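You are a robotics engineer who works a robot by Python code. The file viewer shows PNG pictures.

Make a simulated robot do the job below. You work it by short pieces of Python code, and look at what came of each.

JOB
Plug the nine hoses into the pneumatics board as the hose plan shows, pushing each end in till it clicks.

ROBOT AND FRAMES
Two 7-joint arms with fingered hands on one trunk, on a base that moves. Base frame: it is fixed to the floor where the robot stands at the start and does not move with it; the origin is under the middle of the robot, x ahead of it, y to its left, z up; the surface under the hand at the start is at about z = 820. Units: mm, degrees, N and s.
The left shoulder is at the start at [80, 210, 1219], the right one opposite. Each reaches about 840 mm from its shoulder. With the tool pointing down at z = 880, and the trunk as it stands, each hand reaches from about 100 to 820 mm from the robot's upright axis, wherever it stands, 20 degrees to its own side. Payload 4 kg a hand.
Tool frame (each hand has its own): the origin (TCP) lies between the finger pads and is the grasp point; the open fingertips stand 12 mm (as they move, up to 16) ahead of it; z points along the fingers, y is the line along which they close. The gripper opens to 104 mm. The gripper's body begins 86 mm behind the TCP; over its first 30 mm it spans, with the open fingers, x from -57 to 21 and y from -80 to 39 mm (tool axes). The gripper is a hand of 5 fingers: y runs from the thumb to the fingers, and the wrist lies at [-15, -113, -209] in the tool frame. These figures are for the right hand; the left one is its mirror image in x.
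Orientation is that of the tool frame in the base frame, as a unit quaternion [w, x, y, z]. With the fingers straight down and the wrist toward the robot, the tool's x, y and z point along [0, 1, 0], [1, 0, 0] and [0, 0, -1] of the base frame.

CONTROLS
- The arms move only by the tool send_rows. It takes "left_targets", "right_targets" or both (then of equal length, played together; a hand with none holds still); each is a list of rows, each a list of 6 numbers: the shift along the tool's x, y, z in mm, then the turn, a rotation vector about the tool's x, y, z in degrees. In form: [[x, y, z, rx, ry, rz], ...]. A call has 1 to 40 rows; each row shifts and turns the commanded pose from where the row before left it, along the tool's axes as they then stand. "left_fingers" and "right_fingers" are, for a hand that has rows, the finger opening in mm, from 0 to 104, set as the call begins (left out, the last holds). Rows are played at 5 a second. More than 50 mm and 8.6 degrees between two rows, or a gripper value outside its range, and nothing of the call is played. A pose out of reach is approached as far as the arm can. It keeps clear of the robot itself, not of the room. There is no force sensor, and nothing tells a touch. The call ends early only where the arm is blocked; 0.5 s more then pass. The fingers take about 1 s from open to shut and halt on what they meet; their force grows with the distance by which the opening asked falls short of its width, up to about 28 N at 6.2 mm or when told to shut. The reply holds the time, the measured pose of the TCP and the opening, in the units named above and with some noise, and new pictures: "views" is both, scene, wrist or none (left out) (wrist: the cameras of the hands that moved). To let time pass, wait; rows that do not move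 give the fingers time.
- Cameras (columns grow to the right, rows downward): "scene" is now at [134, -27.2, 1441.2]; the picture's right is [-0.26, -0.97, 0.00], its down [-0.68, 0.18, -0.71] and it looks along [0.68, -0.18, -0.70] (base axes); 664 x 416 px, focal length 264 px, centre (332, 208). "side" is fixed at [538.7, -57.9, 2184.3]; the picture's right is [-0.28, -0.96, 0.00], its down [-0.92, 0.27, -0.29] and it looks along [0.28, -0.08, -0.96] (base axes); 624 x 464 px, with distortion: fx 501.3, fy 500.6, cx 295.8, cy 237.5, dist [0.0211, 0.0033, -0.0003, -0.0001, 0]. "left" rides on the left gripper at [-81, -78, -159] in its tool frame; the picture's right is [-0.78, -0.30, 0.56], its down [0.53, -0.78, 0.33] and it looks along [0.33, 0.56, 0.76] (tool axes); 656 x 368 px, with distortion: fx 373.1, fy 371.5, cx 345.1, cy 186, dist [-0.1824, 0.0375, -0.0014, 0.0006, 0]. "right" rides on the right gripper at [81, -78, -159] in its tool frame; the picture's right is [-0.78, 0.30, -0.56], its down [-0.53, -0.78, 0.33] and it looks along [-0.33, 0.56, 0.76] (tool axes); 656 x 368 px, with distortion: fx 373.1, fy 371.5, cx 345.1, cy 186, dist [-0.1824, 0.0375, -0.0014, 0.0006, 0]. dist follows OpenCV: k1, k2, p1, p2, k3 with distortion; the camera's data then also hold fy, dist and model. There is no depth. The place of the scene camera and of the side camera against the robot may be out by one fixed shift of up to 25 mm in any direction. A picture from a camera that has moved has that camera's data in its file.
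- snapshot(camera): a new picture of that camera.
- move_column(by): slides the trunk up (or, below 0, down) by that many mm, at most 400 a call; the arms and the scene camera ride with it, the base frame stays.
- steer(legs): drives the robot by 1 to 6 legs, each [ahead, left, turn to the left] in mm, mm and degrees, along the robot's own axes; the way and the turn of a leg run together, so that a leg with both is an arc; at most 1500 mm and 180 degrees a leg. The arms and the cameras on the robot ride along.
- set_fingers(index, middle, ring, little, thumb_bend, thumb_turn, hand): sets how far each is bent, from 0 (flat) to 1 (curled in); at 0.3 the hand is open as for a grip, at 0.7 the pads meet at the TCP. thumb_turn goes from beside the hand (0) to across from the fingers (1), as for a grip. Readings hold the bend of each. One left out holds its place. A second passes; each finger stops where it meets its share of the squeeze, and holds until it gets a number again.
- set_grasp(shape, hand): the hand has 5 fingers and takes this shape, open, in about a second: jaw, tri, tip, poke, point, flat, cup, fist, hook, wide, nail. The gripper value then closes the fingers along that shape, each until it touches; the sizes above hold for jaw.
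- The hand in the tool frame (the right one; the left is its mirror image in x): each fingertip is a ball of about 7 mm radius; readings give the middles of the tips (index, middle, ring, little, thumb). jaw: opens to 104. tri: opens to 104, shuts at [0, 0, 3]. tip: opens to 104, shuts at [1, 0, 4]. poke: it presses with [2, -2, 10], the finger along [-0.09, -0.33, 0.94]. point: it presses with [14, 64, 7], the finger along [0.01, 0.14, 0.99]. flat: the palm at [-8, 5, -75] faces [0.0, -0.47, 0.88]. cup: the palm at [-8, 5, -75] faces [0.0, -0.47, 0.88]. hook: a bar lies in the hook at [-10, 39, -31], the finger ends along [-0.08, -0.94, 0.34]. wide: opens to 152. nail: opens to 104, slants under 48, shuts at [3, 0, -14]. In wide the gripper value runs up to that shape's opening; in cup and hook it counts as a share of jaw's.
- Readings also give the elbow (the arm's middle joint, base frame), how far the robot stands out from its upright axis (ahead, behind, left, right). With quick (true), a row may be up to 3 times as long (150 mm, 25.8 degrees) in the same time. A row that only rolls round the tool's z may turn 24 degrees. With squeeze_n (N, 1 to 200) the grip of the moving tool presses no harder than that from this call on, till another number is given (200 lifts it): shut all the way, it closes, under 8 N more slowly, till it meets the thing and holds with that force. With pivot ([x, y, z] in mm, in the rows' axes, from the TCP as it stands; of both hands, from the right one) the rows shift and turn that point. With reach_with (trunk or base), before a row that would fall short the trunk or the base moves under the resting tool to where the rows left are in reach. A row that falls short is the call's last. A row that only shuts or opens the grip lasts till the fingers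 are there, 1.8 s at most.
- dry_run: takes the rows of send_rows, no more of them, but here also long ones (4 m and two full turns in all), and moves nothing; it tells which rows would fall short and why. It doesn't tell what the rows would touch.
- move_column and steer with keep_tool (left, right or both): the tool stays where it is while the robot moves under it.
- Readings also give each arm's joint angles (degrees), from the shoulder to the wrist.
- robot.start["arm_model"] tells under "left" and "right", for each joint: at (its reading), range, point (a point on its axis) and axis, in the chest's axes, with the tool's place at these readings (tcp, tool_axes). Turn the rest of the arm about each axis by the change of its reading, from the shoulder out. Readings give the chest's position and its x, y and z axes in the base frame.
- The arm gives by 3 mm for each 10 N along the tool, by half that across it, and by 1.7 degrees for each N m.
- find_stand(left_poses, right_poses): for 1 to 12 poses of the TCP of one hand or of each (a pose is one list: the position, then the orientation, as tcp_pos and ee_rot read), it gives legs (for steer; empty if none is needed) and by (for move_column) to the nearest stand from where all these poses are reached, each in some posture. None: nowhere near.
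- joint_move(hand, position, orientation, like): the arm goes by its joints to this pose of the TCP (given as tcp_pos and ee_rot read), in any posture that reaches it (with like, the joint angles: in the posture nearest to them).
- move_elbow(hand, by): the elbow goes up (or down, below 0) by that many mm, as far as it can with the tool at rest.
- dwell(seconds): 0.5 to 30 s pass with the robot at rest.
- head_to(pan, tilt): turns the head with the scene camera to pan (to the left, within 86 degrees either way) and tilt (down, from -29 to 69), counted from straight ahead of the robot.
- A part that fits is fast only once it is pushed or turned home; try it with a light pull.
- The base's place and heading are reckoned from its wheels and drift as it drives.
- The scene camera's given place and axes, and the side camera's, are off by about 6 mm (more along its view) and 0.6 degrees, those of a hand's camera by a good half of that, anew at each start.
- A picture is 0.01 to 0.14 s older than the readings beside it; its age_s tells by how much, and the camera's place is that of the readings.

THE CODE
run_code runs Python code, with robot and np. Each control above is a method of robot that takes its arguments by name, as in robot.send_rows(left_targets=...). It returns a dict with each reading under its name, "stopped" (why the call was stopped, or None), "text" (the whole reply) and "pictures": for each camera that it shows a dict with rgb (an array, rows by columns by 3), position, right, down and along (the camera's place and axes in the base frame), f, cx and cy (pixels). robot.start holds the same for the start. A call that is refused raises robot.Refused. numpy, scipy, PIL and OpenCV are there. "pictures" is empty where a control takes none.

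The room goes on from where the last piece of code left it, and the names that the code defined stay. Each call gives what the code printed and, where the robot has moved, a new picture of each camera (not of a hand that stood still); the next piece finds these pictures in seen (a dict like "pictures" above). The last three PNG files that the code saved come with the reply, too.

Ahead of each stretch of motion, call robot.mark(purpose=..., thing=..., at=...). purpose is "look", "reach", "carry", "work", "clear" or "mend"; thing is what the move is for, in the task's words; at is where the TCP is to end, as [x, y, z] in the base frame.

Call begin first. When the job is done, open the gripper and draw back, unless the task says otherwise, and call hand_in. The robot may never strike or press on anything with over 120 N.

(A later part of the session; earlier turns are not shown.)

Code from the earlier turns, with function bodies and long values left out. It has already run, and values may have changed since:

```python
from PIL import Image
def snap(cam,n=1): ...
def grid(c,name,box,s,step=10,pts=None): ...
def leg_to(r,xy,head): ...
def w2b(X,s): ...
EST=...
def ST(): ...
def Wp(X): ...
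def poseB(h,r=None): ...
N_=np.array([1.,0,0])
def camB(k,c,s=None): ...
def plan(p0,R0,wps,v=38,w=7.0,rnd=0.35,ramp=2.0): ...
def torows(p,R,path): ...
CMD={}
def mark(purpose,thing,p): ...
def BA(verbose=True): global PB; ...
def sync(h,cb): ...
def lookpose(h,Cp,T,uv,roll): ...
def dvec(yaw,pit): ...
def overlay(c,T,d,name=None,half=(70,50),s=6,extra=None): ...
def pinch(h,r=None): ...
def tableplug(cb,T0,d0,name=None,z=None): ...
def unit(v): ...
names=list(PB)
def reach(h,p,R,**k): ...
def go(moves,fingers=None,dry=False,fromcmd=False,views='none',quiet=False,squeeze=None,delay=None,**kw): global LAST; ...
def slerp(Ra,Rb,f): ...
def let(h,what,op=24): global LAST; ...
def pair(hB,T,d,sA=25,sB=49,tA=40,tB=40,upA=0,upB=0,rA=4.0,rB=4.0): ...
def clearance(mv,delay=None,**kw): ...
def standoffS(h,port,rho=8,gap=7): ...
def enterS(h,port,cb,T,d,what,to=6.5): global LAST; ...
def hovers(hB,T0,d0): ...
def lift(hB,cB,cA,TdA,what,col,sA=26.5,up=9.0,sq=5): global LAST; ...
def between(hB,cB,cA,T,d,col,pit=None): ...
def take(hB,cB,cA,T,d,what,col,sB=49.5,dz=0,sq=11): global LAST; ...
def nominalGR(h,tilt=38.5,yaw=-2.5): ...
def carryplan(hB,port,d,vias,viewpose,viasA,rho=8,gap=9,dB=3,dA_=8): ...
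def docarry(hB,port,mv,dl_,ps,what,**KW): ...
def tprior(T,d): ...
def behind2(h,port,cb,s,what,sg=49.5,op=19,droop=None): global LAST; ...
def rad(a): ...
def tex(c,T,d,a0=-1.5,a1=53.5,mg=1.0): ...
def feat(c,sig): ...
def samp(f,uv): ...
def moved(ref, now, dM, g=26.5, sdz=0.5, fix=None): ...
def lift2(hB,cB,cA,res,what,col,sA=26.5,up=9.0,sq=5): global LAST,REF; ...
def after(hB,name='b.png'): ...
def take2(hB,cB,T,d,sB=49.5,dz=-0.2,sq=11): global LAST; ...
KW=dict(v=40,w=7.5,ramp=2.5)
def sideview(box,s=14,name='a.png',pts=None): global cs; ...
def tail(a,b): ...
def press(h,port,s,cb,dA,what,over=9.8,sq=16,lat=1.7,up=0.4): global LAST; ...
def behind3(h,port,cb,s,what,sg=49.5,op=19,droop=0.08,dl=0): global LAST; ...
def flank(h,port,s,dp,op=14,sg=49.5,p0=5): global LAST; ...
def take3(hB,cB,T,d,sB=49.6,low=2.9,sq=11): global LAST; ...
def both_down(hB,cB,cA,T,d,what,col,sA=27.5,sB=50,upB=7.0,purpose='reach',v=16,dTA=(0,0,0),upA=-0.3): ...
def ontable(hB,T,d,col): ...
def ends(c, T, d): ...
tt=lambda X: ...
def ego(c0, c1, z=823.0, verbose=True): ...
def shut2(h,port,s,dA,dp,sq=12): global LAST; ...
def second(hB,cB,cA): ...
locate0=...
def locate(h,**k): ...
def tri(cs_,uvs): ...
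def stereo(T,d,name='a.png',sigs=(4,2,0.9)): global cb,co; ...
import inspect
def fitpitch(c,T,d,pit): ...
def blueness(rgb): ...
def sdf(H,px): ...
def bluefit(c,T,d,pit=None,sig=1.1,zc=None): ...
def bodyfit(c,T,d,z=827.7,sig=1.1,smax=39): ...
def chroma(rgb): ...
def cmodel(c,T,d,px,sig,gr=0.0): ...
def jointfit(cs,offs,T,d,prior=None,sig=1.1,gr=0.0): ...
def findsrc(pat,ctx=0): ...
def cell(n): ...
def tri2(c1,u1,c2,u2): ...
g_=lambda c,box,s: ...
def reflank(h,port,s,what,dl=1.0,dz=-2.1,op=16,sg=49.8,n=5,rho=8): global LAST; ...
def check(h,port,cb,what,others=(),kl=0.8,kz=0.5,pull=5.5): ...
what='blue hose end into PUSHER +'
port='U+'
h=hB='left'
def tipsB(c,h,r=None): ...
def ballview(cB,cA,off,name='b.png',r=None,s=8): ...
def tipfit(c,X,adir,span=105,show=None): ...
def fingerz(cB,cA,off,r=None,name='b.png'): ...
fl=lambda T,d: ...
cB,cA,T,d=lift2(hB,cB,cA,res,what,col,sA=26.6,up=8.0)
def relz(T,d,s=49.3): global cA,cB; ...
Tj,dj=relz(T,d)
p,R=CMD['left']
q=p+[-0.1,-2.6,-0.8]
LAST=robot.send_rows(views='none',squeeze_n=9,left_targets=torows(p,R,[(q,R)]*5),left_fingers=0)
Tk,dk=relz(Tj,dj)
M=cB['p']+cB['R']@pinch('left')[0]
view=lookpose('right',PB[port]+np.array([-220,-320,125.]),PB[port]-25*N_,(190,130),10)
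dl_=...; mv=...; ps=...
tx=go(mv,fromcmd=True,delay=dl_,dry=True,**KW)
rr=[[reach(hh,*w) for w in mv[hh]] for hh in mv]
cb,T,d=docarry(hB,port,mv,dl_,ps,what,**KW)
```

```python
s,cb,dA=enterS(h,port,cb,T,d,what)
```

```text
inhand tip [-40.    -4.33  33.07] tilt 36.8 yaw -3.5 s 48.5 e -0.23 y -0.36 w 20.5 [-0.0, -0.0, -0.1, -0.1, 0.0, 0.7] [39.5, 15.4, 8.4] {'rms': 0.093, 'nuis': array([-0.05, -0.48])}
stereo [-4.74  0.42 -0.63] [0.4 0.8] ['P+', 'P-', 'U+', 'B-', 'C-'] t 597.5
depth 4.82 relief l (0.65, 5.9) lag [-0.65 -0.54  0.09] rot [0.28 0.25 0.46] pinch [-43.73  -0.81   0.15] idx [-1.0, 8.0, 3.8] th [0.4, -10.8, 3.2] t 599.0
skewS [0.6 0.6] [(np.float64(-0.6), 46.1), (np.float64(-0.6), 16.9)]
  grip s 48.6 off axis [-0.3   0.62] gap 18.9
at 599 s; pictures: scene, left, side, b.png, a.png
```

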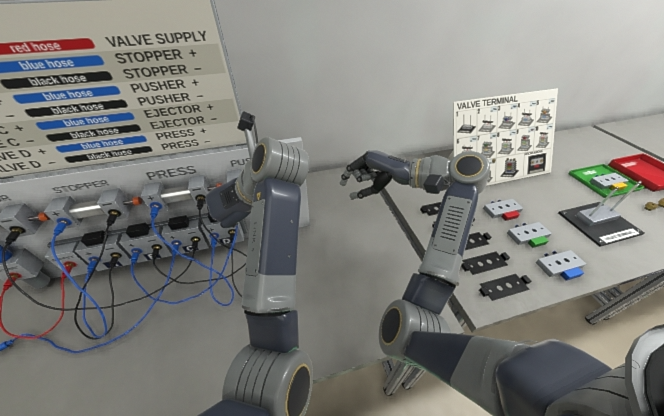

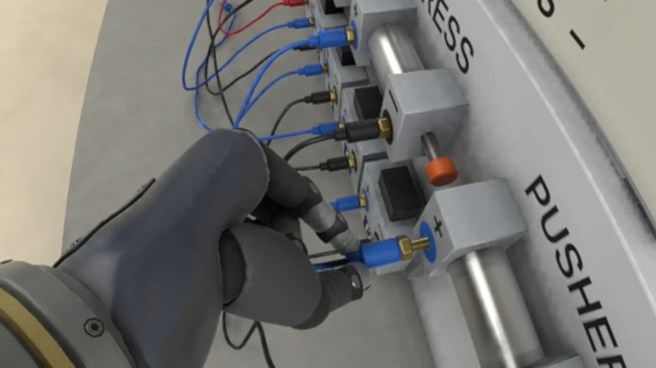

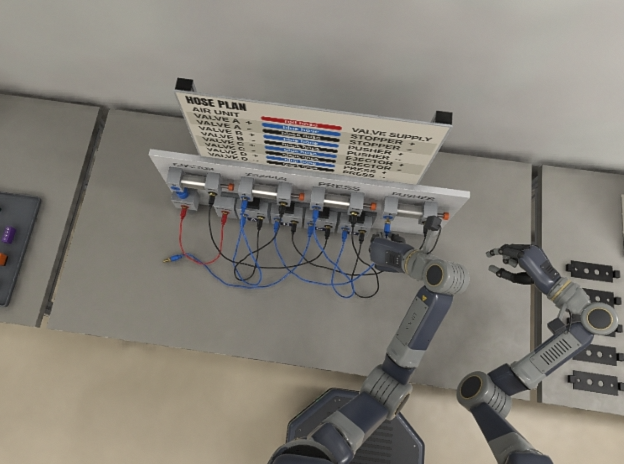

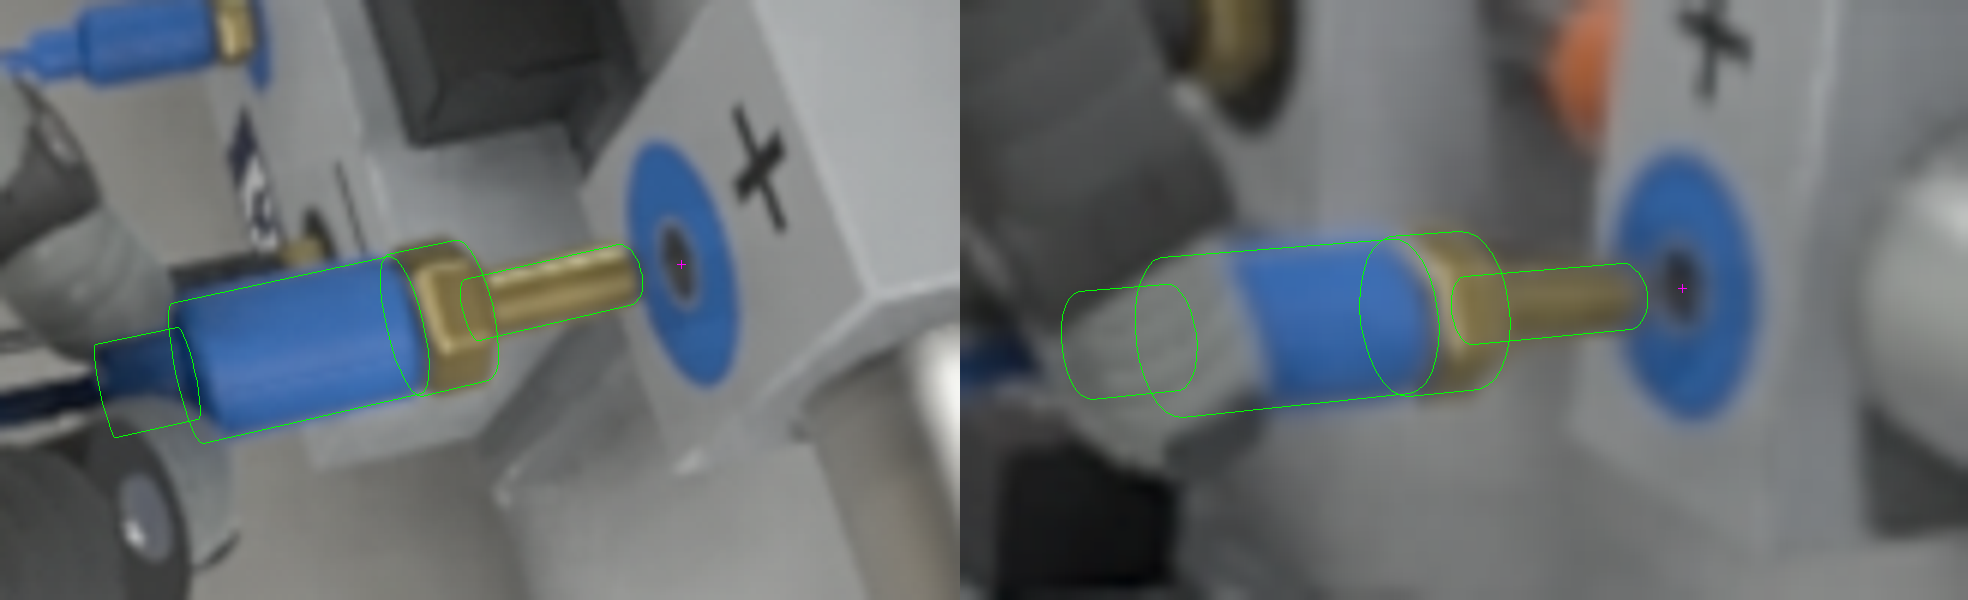

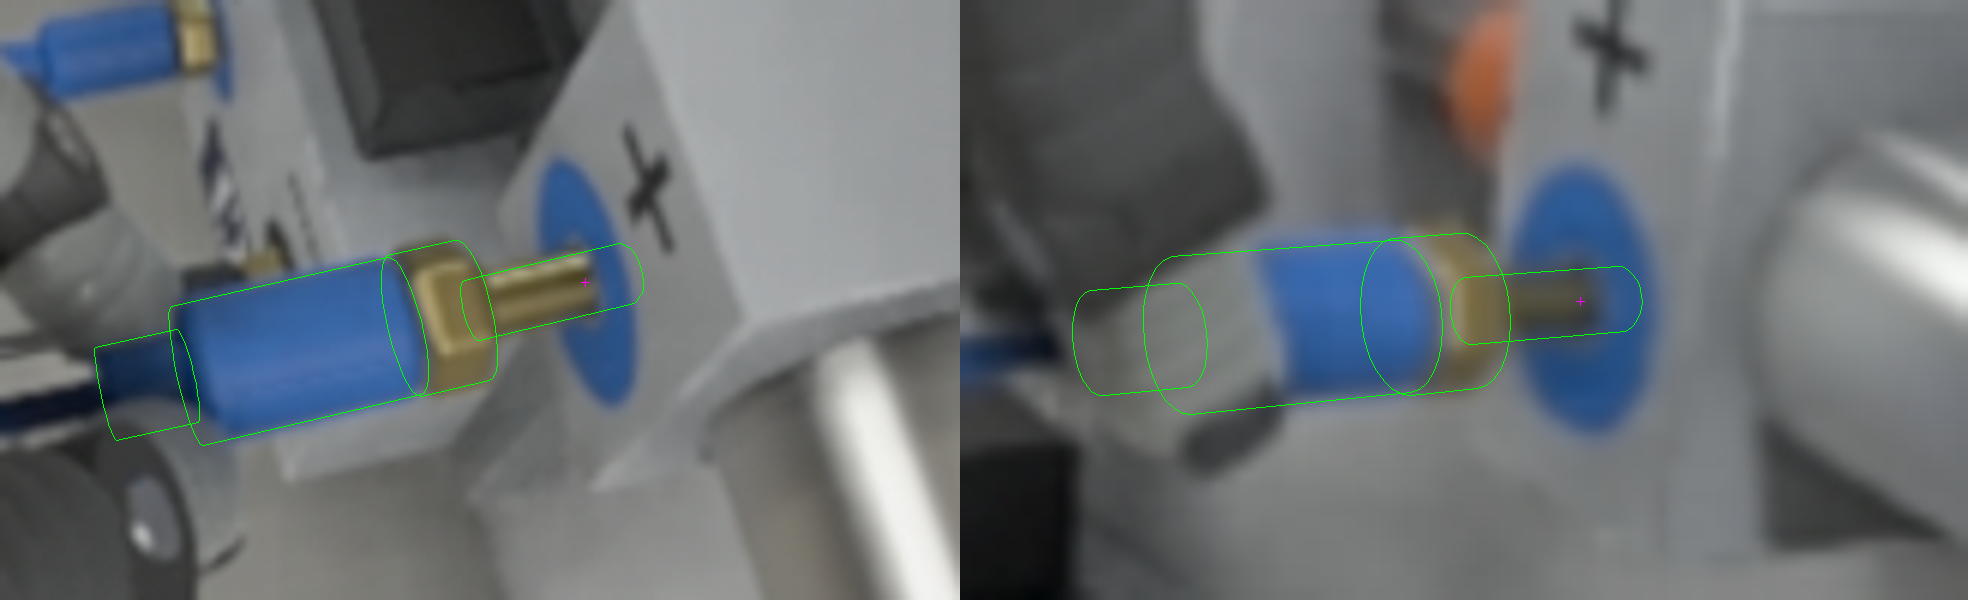

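```python
s,cb,dA=press(h,port,s,cb,dA,what,lat=1.6,up=0.3)
```

```text
depth 15.35 relief l (1.05, 7.6) lag [-9.03  0.59  1.2 ] rot [0.29 0.71 0.7 ] pinch [-31.21   0.46   1.71] idx [-1.4, 8.6, 4.2] th [2.2, -8.8, 2.1] t 601.0
skewS [-0.5  0.5] [(np.float64(0.25), 45.3), (np.float64(-0.2), 17.6)]
  grip s 46.6 off axis [0.1  2.06] gap 17.9
  rear [15.7, 16.6]
at 601 s; pictures: scene, left, side, a.png
```

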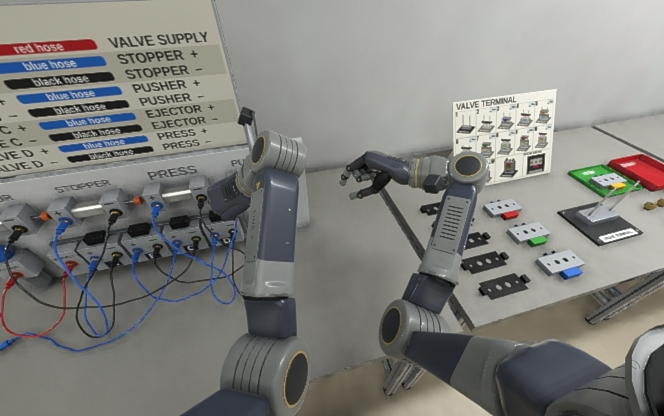

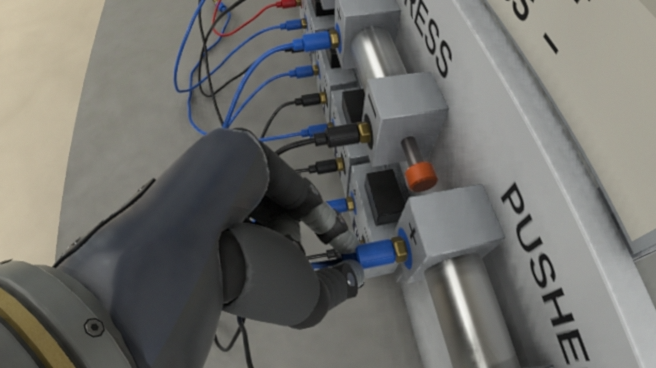

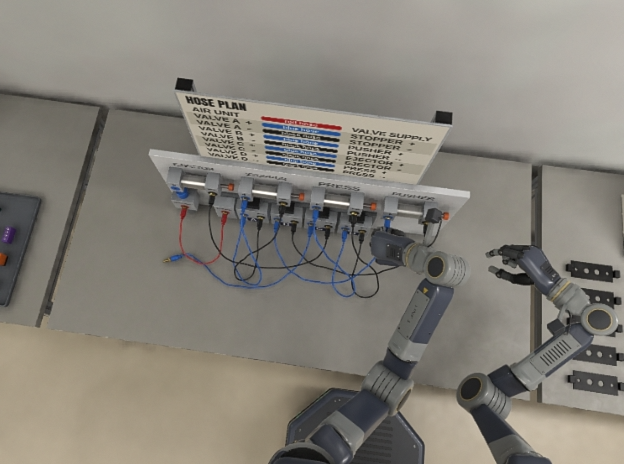

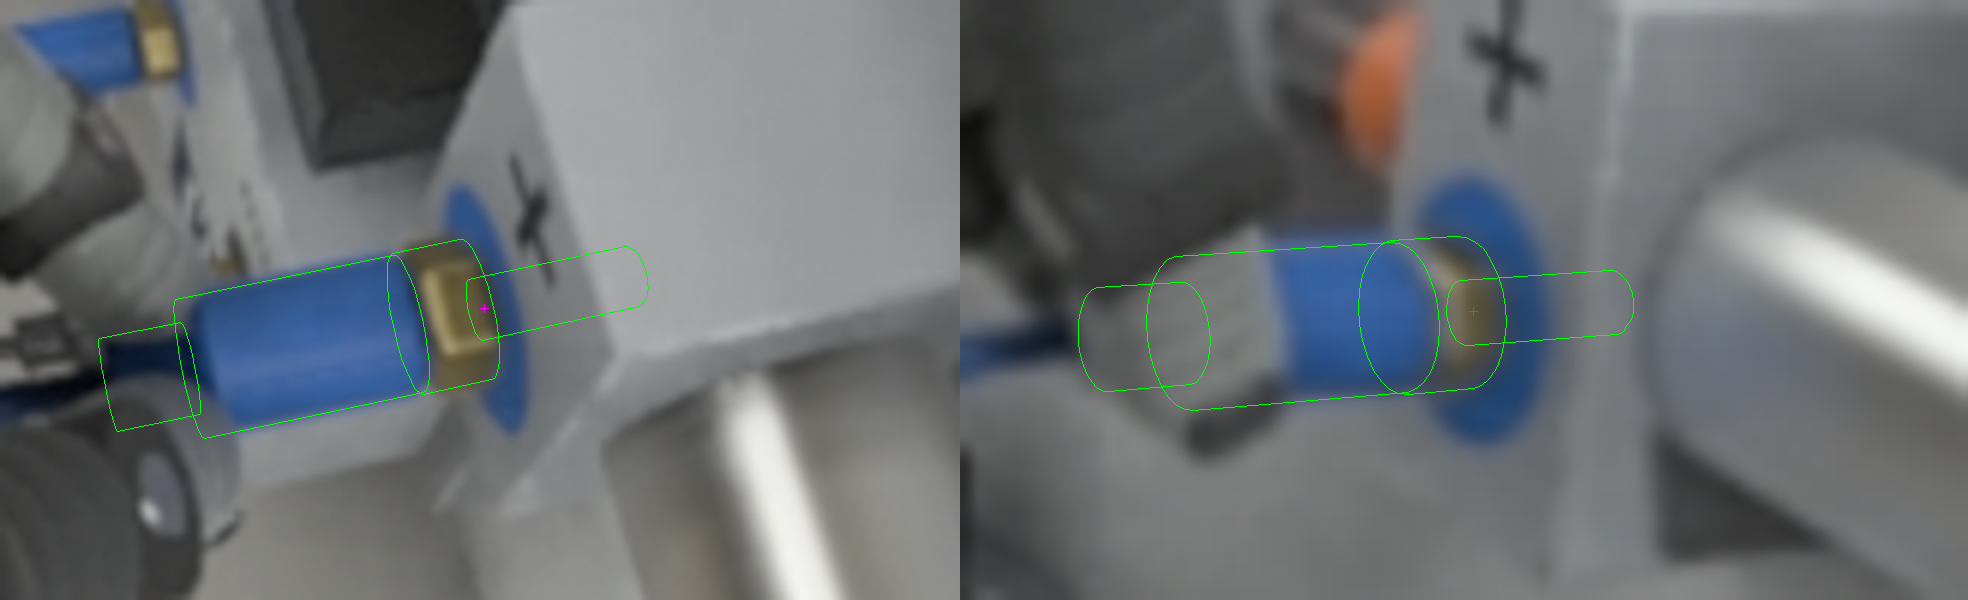

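```python
s,cb=check(h,port,cb,what,['P-','P+'],kl=0.8,kz=0.2)
sideview((140,200,330,320),s=9)
```

```text
depth 15.30 relief l (0.5, 4.0) lag [ 2.86 -0.3   0.84] rot [ 0.15 -0.09  0.26] pinch [-32.81  -0.2    2.08] idx [-1.3, 7.9, 3.9] th [0.0, -8.8, 2.9] t 602.3
   U+ 15.29 [12.1, 16.1]
   P- 15.59 [15.2, 15.4]
   P+ 15.44 [15.4, 15.3]
at 602 s; pictures: scene, side, b.png, a.png
```

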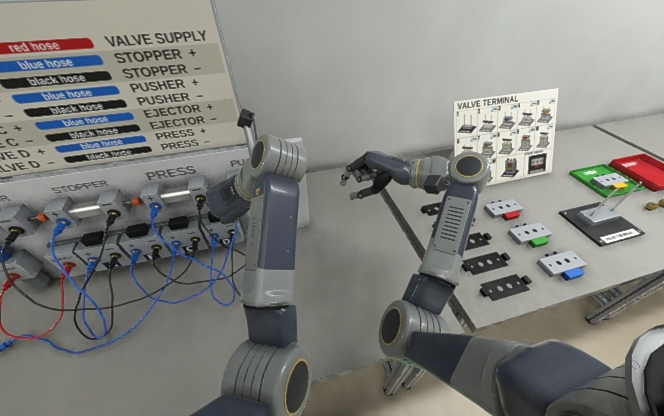

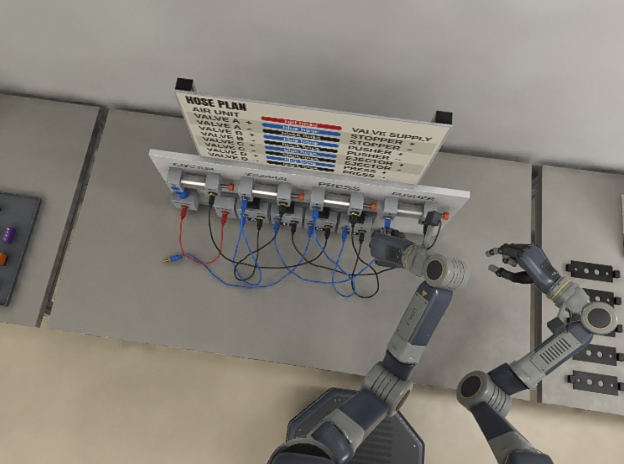

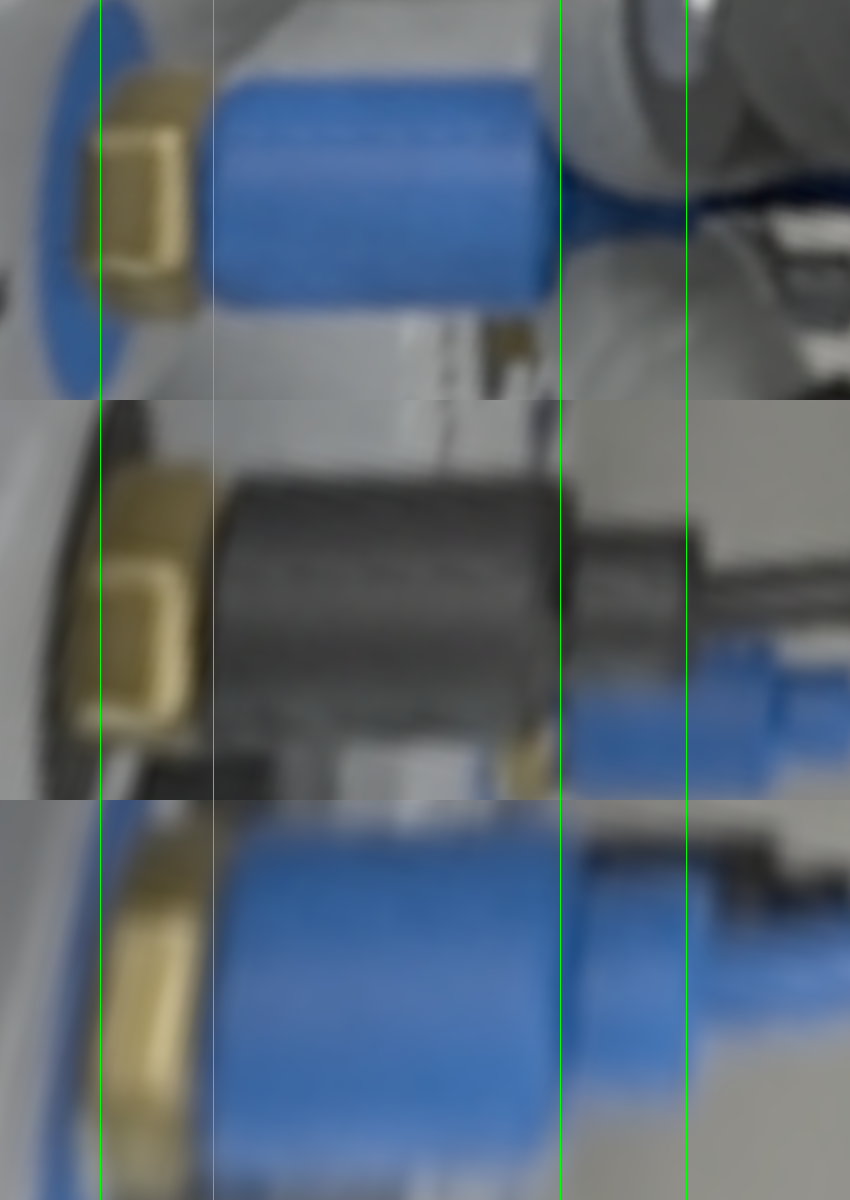

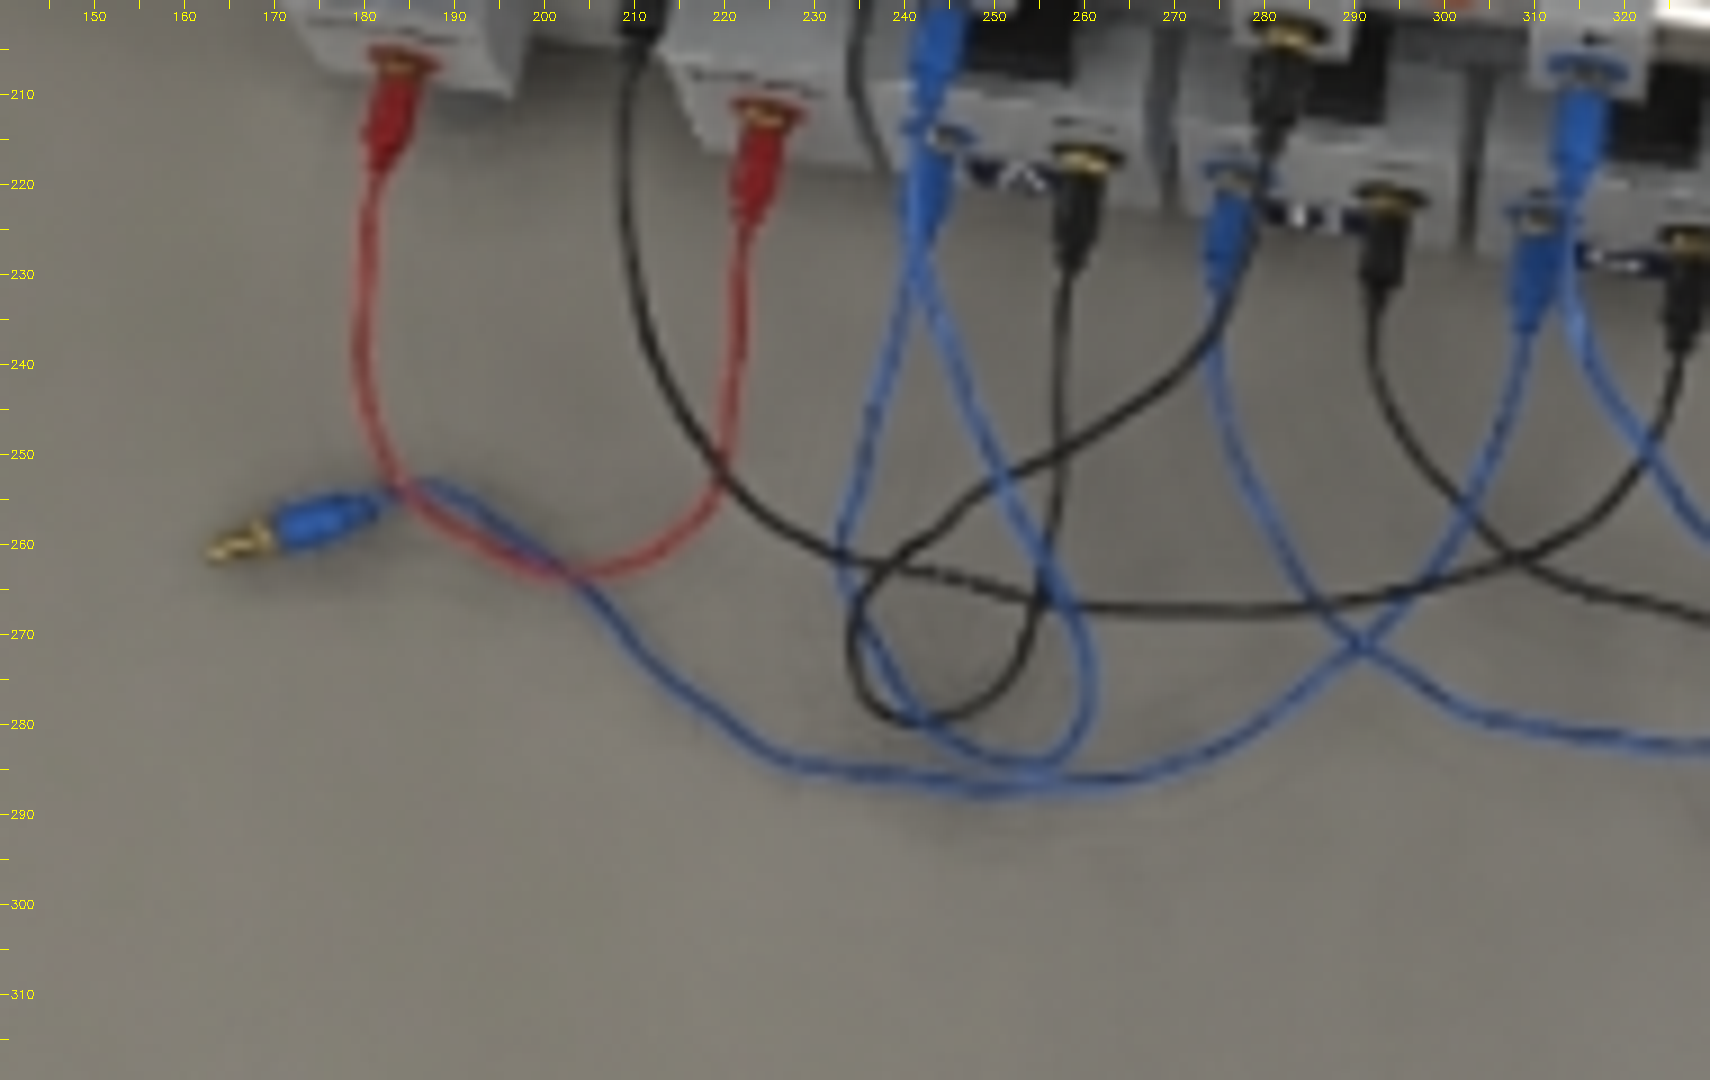

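```python
TE,dE=tail((162.6,261.3),(181.5,255.3)); TE=TE-1.0*dE
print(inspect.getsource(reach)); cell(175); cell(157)
hB='right'
(hA_,RA),_=hovers(hB,TE,dE); hA_=hA_+[0,0,-6]
dH=dvec(100,0); TH=np.array([700,572,827.7+12])
(pAh,RAh),(pBh,RBh)=pair(hB,TH,dH,sA=28,sB=48.3,upA=2.3,upB=-1.8)
nominalGR('right'); psE,RsE=standoffS('right','E+',8,10)
view=lookpose('left',PB['E+']+np.array([-220,320,125.]),PB['E+']-25*N_,(500,130),-10); print(view[0])
x,y,hd=LAST['robot x, y, heading']; b=w2b([x,y,0],ST()); print(b,hd-ST()[2])
for L in (380,420,460,500,540):
    dl=L-b[1]; print(L,[reach('left',hA_,RA,dl=dl),reach('left',pAh,RAh,dl=dl),reach('right',pBh,RBh,dl=dl),reach('right',psE+[30,0,0],RsE,dl=dl),reach('left',*view,dl=dl)])
```

```text
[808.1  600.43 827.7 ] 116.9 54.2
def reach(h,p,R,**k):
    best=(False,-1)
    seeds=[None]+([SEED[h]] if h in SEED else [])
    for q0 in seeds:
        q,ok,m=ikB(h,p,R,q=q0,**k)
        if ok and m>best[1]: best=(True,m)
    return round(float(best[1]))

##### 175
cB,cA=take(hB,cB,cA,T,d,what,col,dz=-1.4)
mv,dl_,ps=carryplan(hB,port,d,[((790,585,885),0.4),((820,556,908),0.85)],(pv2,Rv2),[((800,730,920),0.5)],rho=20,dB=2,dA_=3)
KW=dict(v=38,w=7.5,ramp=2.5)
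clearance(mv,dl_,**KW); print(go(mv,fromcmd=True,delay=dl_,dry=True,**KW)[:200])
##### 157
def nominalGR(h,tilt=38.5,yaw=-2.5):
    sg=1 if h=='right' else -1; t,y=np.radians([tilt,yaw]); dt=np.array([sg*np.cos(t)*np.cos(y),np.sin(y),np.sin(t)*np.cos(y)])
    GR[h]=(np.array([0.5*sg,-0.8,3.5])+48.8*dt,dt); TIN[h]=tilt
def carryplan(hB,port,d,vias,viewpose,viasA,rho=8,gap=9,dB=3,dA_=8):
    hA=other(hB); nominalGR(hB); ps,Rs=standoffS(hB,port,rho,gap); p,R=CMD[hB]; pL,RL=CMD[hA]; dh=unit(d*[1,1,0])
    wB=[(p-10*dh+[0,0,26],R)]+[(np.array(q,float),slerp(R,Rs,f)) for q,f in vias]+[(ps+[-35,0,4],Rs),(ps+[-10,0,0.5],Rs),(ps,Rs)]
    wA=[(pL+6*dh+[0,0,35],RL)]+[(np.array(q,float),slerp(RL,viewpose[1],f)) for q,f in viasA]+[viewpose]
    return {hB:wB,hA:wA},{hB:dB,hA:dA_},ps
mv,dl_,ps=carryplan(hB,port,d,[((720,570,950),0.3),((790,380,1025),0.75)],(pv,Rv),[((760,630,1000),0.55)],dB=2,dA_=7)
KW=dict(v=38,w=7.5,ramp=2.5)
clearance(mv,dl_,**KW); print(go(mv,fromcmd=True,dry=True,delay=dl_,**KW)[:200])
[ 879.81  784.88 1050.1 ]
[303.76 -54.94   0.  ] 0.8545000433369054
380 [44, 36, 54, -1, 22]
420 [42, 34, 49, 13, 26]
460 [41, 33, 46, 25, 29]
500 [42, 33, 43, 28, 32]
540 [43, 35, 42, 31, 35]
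at 602 s; pictures: none, as the robot has not moved
```

```python
shift=np.array([0,490-b[1],0])
sv=dict(CMD); p,R=CMD['left']; CMD['left']=(p+[-20,0,34],R); pR,RR_=CMD['right']
preA=np.array([715,625,985.])-shift; preB=np.array([680,465,940.])-shift
mv={'left':[(np.array([815,38,1080.]),slerp(R,RA,0.35)),(preA+[22,-8,35],slerp(R,RA,0.85)),(preA,RA)],
    'right':[(np.array([765,-160,1020.]),slerp(RR_,RBh,0.5)),(preB,RBh)]}
for hh in mv: print(hh,[reach(hh,*w) for w in mv[hh]])
clearance(mv,{'right':2},v=38,w=7.5)
CMD.update(sv); print(preA,preB,hA_)
```

```text
left [33, 12, 12]
right [32, 24]
rows 12 hand gap [167, 173, 186, 201, 202, 196, 187, 179, 170, 160, 147, 139, 135] 
  board gap [23, 23, 23, 32, 50, 77, 104, 129, 151, 171, 188, 192, 192]
[715.    80.06 985.  ] [680.   -79.94 940.  ] [808.12 588.64 869.79]
at 602 s; pictures: none, as the robot has not moved
```

```python
port='U+'; let('left',what,op=21)
kw=dict(fromcmd=True,v=38,w=7.5,delay={'right':1})
tx=go(mv,dry=True,**kw); assert tx.startswith('every row'),tx
what='blue hose end into EJECTOR +'; col='b'; port='E+'; h=hB='right'
mark('reach',what,hA_)
go(mv,quiet=True,fingers={'left':21,'right':21},**kw)
print(LAST['text'][:1500])
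cs=camB('side',snap('side',4),EST['st'][0]); grid(cs,'a.png',(60,150,520,464),4,step=20)
```

```text
t: 607.1
left_tcp_pos: [686.4, -233.9, 986.9]
left_ee_rot: [0.222, 0.642, 0.686, -0.262]
left_gripper_width: 23.7
left_shape: tip
left_bend: [0.61, 0.93, 0.95, 0.96, 0.61, 1.0]
left_fingertips: [[0.1, 18.9, 4.2], [9.2, -4.3, -47.3], [25.3, -7.7, -54.7], [35.9, -8.1, -61.6], [-0.1, -17.8, 2.6]]
left_joint angles: [-38.1, 0.5, 39.8, 135.2, 13.4, -88.0, 45.2]
left_elbow: [398.7, -15.2, 918.4]
right_tcp_pos: [584.4, -363.9, 941.6]
right_ee_rot: [-0.234, 0.754, 0.56, 0.25]
right_gripper_width: 20.0
right_shape: tip
right_bend: [0.61, 0.93, 0.95, 0.96, 0.62, 1.0]
right_fingertips: [[0.0, 17.2, 4.0], [-8.7, -3.9, -47.5], [-25.0, -7.1, -54.9], [-35.3, -9.0, -62.5], [0.2, -18.1, 3.0]]
right_joint angles: [-33.9, -0.7, 28.9, 124.0, 33.6, -85.5, 20.6]
right_elbow: [221.3, -397.6, 918.6]
left joints allow a turn about the tool's z of: [250.0, -220.0]
right joints allow a turn about the tool's z of: [40.0, -210.0]
trunk travel left (down, up): [-594.0, 246.0]
robot x, y, heading: [256.7, -181.0, -24.0]
stands out: [453.0, 270.0, 301.0, 300.0]
chest position: [255.9, -182.6, 1218.7]
chest axes: [[0.913, -0.4079, -0.0015], [0.4079, 0.913, -0.0001], [0.0014, -0.0005, 1.0]]
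head pan, tilt: [-15.1, 44.7]
at 607 s; pictures: scene, right, left, side, a.png
```

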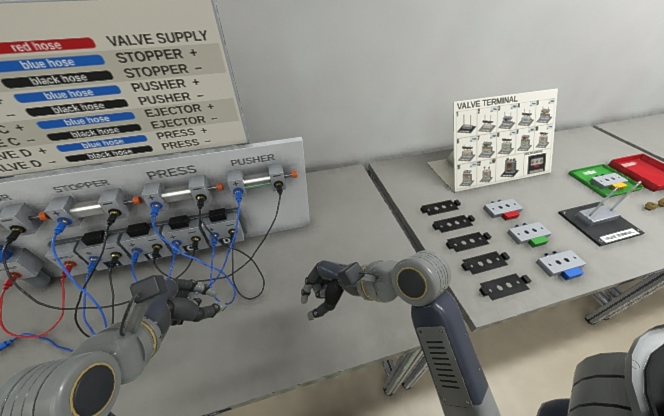

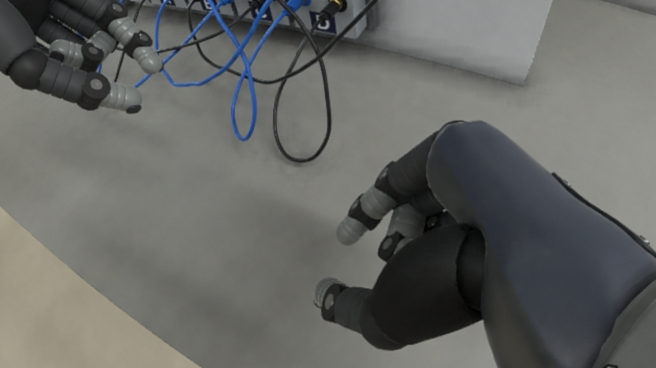

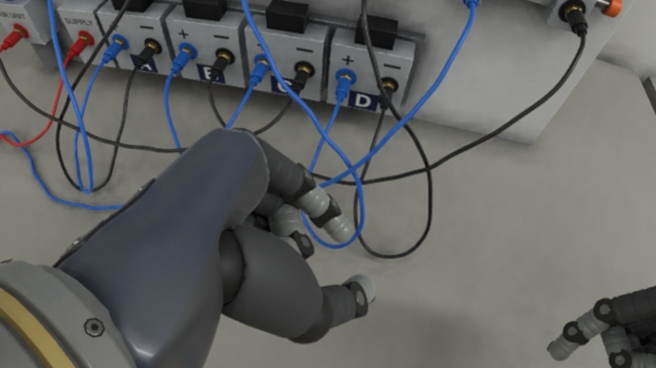

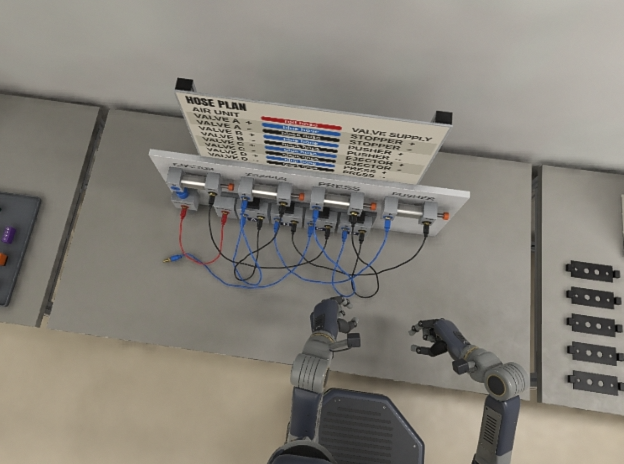

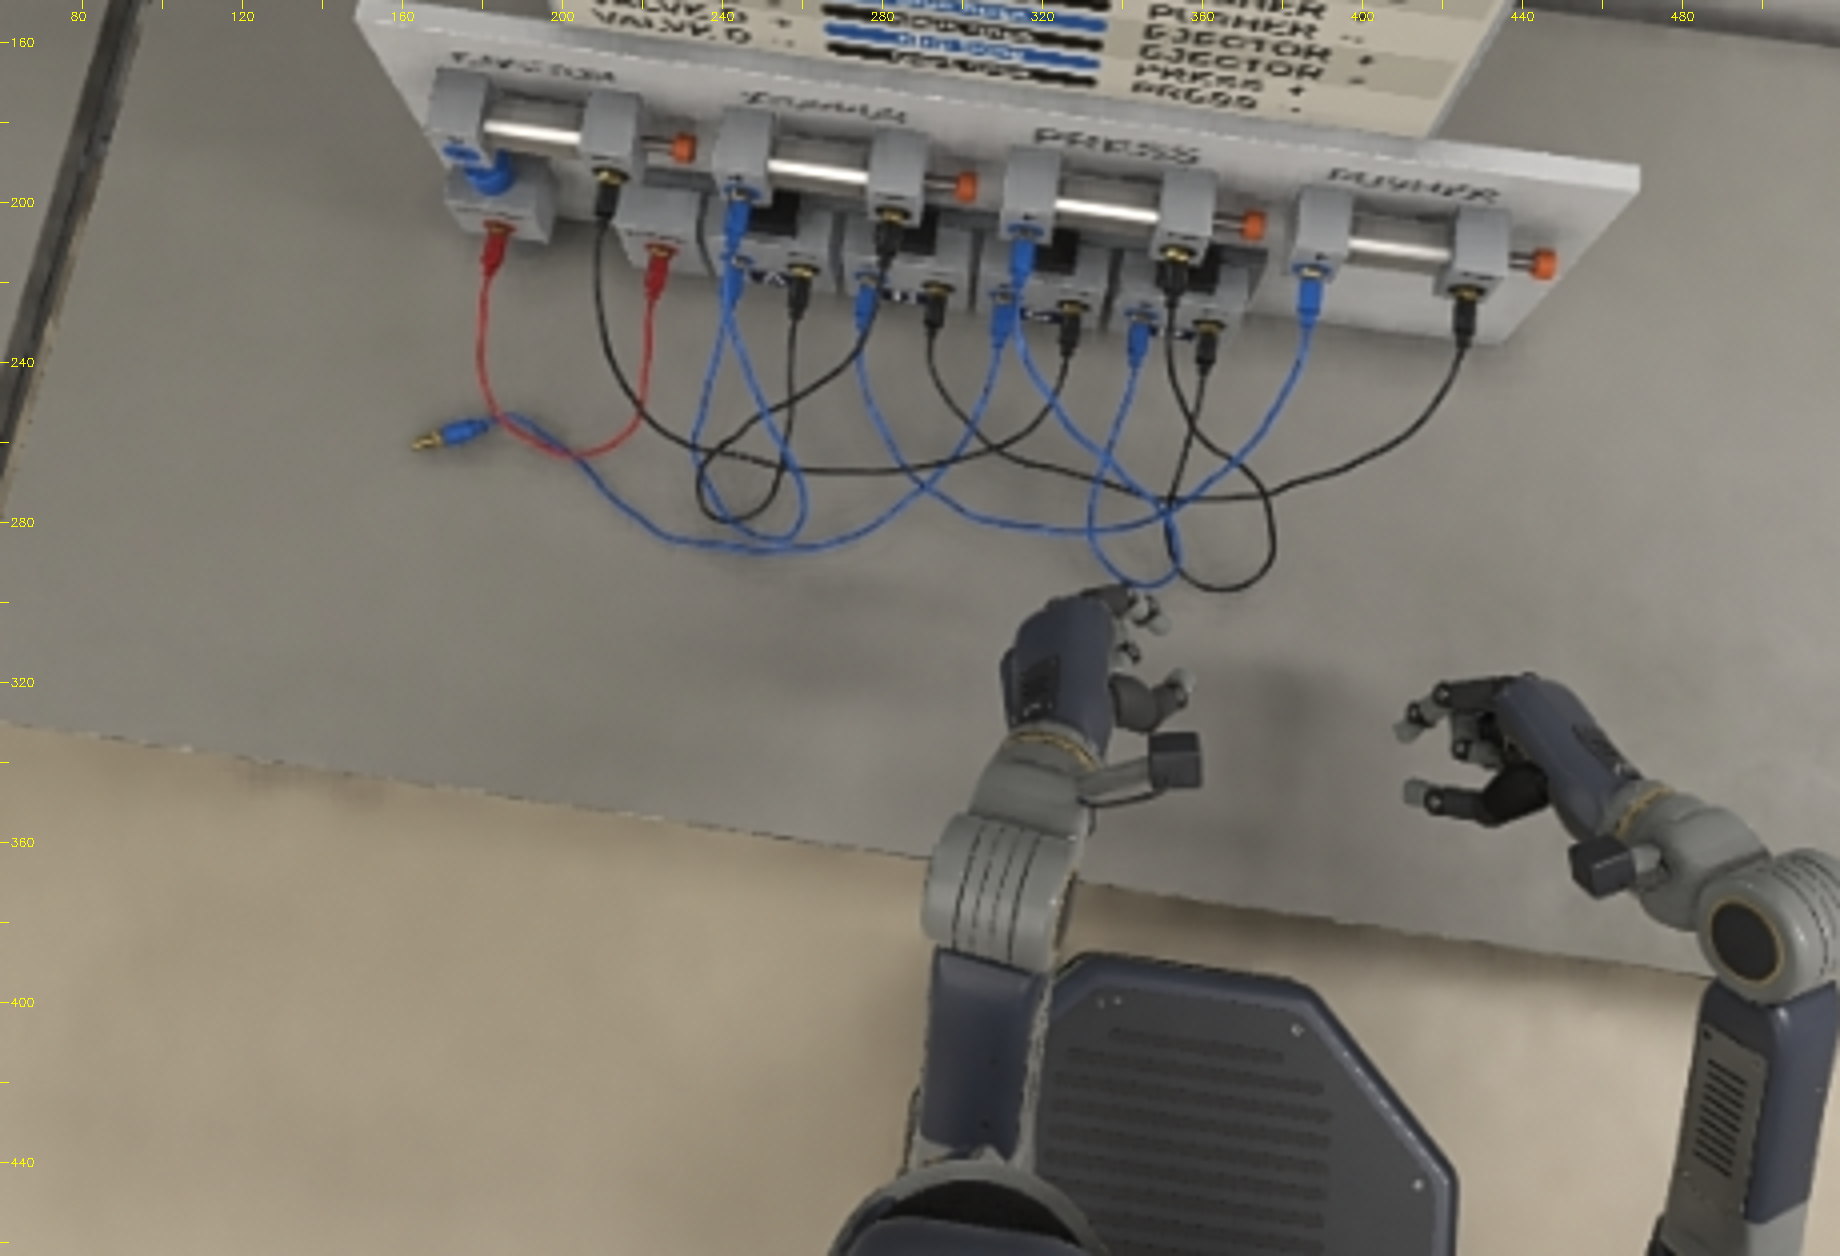

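```python
x,y,hd=LAST['robot x, y, heading']; b=w2b([x,y,0],ST())
leg=leg_to(LAST,Wp(b+shift+[-2,0,0])[:2],ST()[2]); print(leg)
LAST=robot.steer(legs=[leg]); print(LAST['stopped'],LAST['robot x, y, heading'])
EST['st'][4]=EST['st'][3].copy(); STAND=4
for k in ('left','right'): CMD[k]=poseB(k)
x,y,hd=LAST['robot x, y, heading']; print(w2b([x,y,0],ST()),hd-ST()[2],CMD['left'][0],CMD['right'][0])
for k in ('scene','left','right'): c_=locate(k,add=False,search=14)
```

```text
[2.0636437132082683, 544.9492213693043, -0.8545000433369054]
None [483.4, 310.9, -25.9]
[302.39 486.65   0.  ] -1.0454999566630931 [717.64 608.02 987.7 ] [677.08 446.96 942.1 ]
scene ports ['E+', 'E-', 'S+', 'S-', 'P+', 'P-', 'U+', 'U-', 'A+', 'A-', 'B+', 'B-', 'C+', 'C-', 'D+', 'D-', 'SUP', 'AIR'] corr [-0.31 -0.43  1.66  0.11 -0.18 -0.13] rms 0.44
left ports ['S+', 'A+', 'B+', 'SUP', 'AIR'] corr [ 0.04 -1.66  1.21  0.18 -0.11 -0.11] rms 0.71
right ports ['A+', 'A-', 'B+', 'SUP', 'AIR'] corr [ 0.55 -1.9   1.2   0.12  0.04 -0.07] rms 0.72
at 610 s; pictures: scene, right, left, side
```

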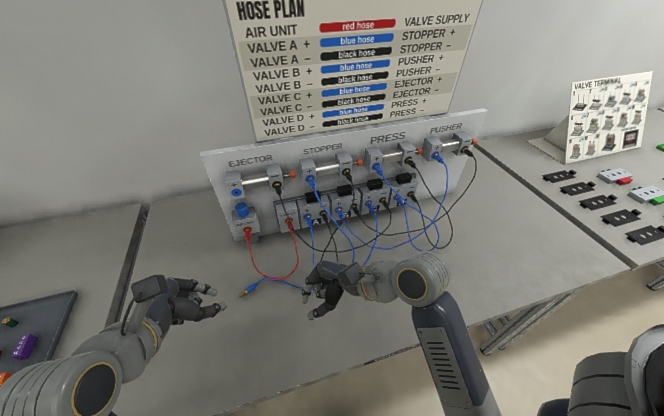

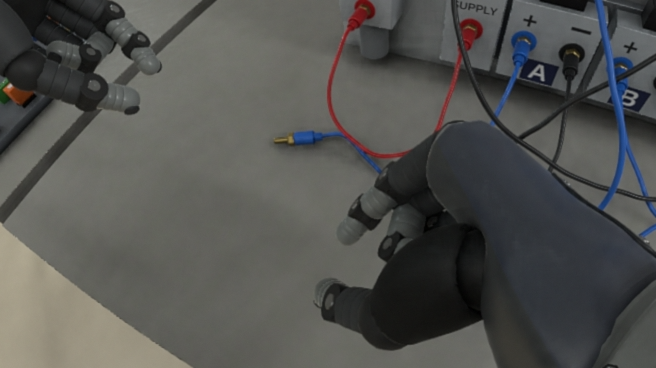

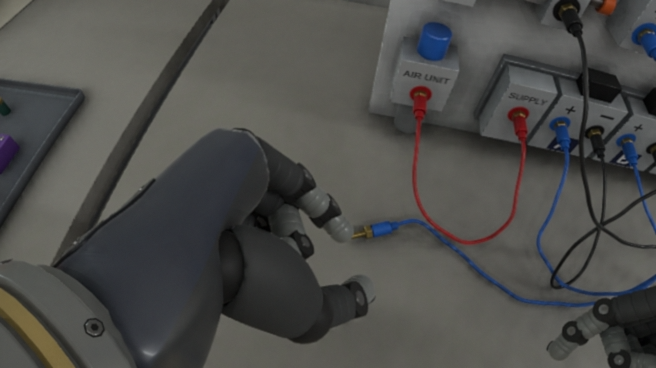

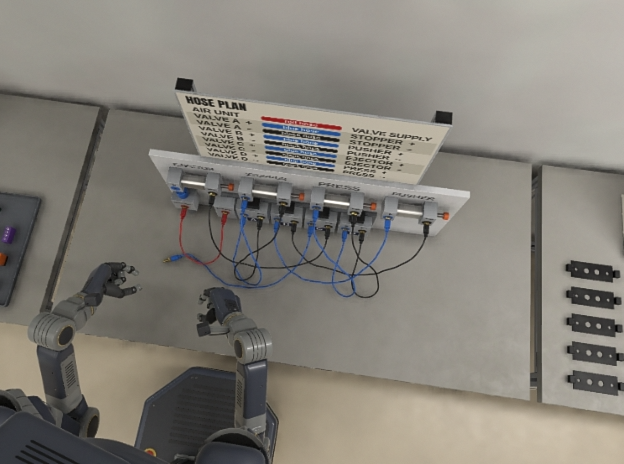

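```python
cL=locate0('left',n=16,skip=tuple(names),verbose=False); cR=locate0('right',n=16,skip=tuple(names),verbose=False)
T1,d1,i1=tableplug(cR,TE,dE); print(T1,np.degrees(np.arctan2(d1[1],d1[0])),i1)
a=jointfit([cL],[np.zeros(3)],T1,d1,fl,sig=1.0); b=jointfit([cR],[np.zeros(3)],T1,d1,fl,sig=1.0); print(a[2][:5],a[3],b[2][:5],b[3])
OFFA=b[2][:3]-a[2][:3]
Tj,dj,x,c__=jointfit([cL,cR],[np.zeros(3),OFFA],a[0],a[1],sig=1.0); print(x[:5],c__,Tj,(Tj-49.5*dj))
Image.fromarray(np.hstack([overlay(cL,Tj,dj,half=(45,30),s=10),overlay(cR,Tj+OFFA,dj,half=(45,30),s=10)])).save('a.png')
for u1,u2 in [((420,112),(352,28)),((416,170),(331,70))]: print(tri2(cL,u1,cR,u2))
```

```text
[804.91 601.1  827.7 ] 115.35418900068755 {'rms': 0.091, 'nuis': array([-0.18, -0.19])}
[816.65 576.6  827.7  116.06  -0.01] 620 [817.14 576.37 827.71 117.17  -0.01] 513
[816.75 576.35 827.73 114.72  -3.14] 1049 [805.47 600.84 826.25] [826.14 555.94 828.96]
[918.45 552.49 902.79]
[857.03 549.77 891.66]
at 610 s; pictures: a.png
```

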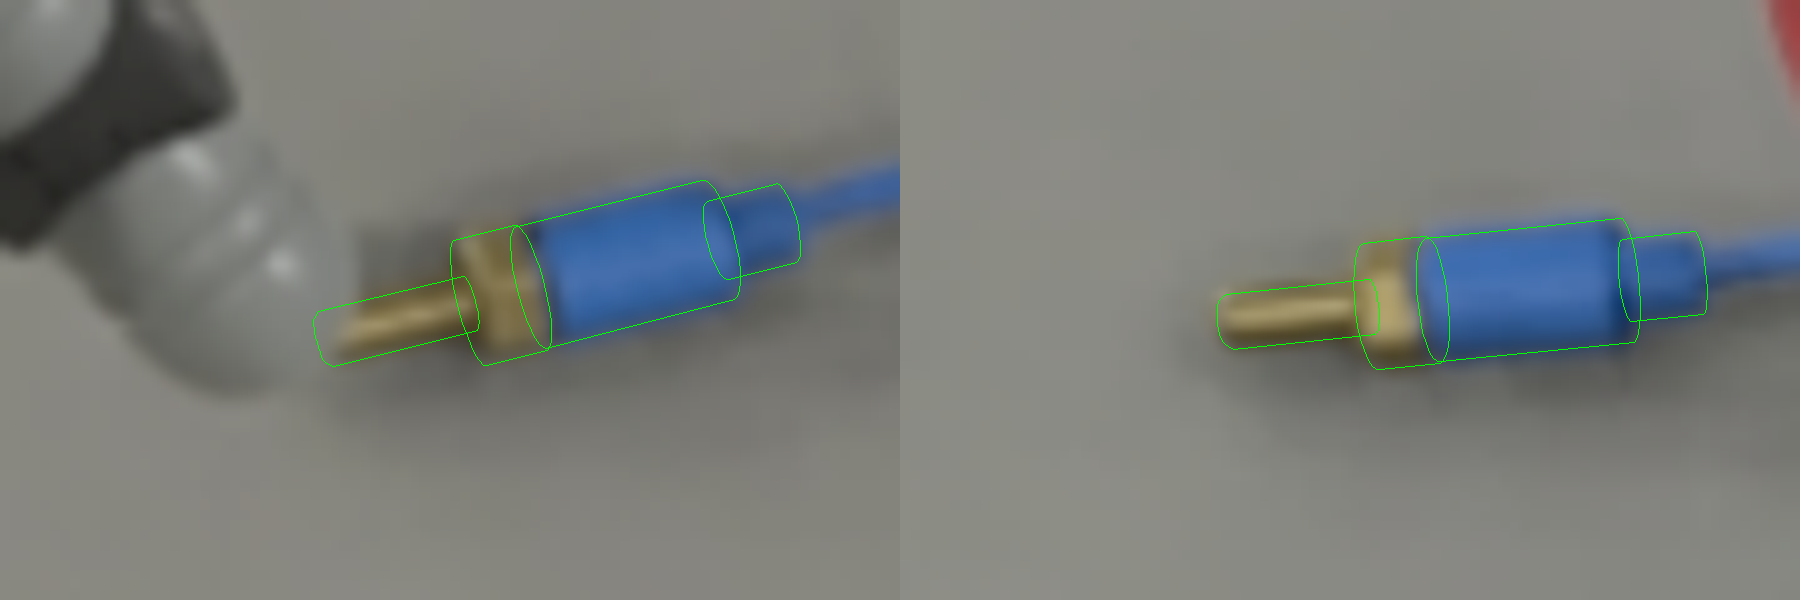

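```python
hB='right'; hA='left'
d=dvec(115.7,0); T=np.array([816.7,576.5,827.7])+27*d
(pA,RA),_=pair(hB,T,d,sA=27.8,sB=50,upA=-0.5)
sync('left',cL); sync('right',cR); p,R=CMD['left']
mv={'left':[(np.array([790,594,905.]),slerp(R,RA,0.8)),(pA+[0,0,34]+5*d,RA),(pA+[0,0,14],RA),(pA+[0,0,4],RA),(pA,RA)]}
kw=dict(fromcmd=True,v=24,w=5,ramp=3.5); clearance(mv,v=24,w=5,ramp=3.5)
print(np.array([q for q,_ in plan(p,R,mv['left'],v=24,w=5,ramp=3.5)]).round(0))
tx=go(mv,dry=True,**kw); assert tx.startswith('every row'),tx
mark('reach',what,pA)
go(mv,quiet=True,**kw)
cL=locate0('left',n=12,skip=tuple(names),verbose=False); cR=locate0('right',n=12,skip=tuple(names),verbose=False)
a=jointfit([cL],[np.zeros(3)],T,d,fl); print(a[2][:5],a[3]); TL_,dL_=a[:2]
M=cL['p']+cL['R']@pinch('left')[0]; g=(TL_-M)@dL_; print('s',g,'off',M-(TL_-g*dL_),'lag',cL['p']-CMD['left'][0])
Image.fromarray(np.hstack([overlay(cL,TL_,dL_,half=(80,50)),overlay(cR,TL_,dL_,half=(48,30),s=10)])).save('a.png')
```

```text
rows 12 hand gap [135, 134, 132, 130, 129, 130, 131, 133, 137, 129, 121, 116, 115] 
  board gap [189, 186, 179, 169, 156, 140, 126, 112, 101, 94, 91, 90, 90]
[[721. 606. 983.]
 [727. 605. 976.]
 [737. 603. 964.]
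 [751. 601. 949.]
 [766. 598. 932.]
 [781. 595. 915.]
 [794. 591. 897.]
 [806. 587. 877.]
 [813. 582. 859.]
 [816. 579. 845.]
 [817. 578. 835.]
 [817. 578. 830.]]
[817.99 576.83 827.73 115.33  -0.05] 3782
s 27.81464913922834 off [0.11 0.06 2.48] lag [1.47 0.93 2.53]
at 613 s; pictures: scene, left, side, a.png
```

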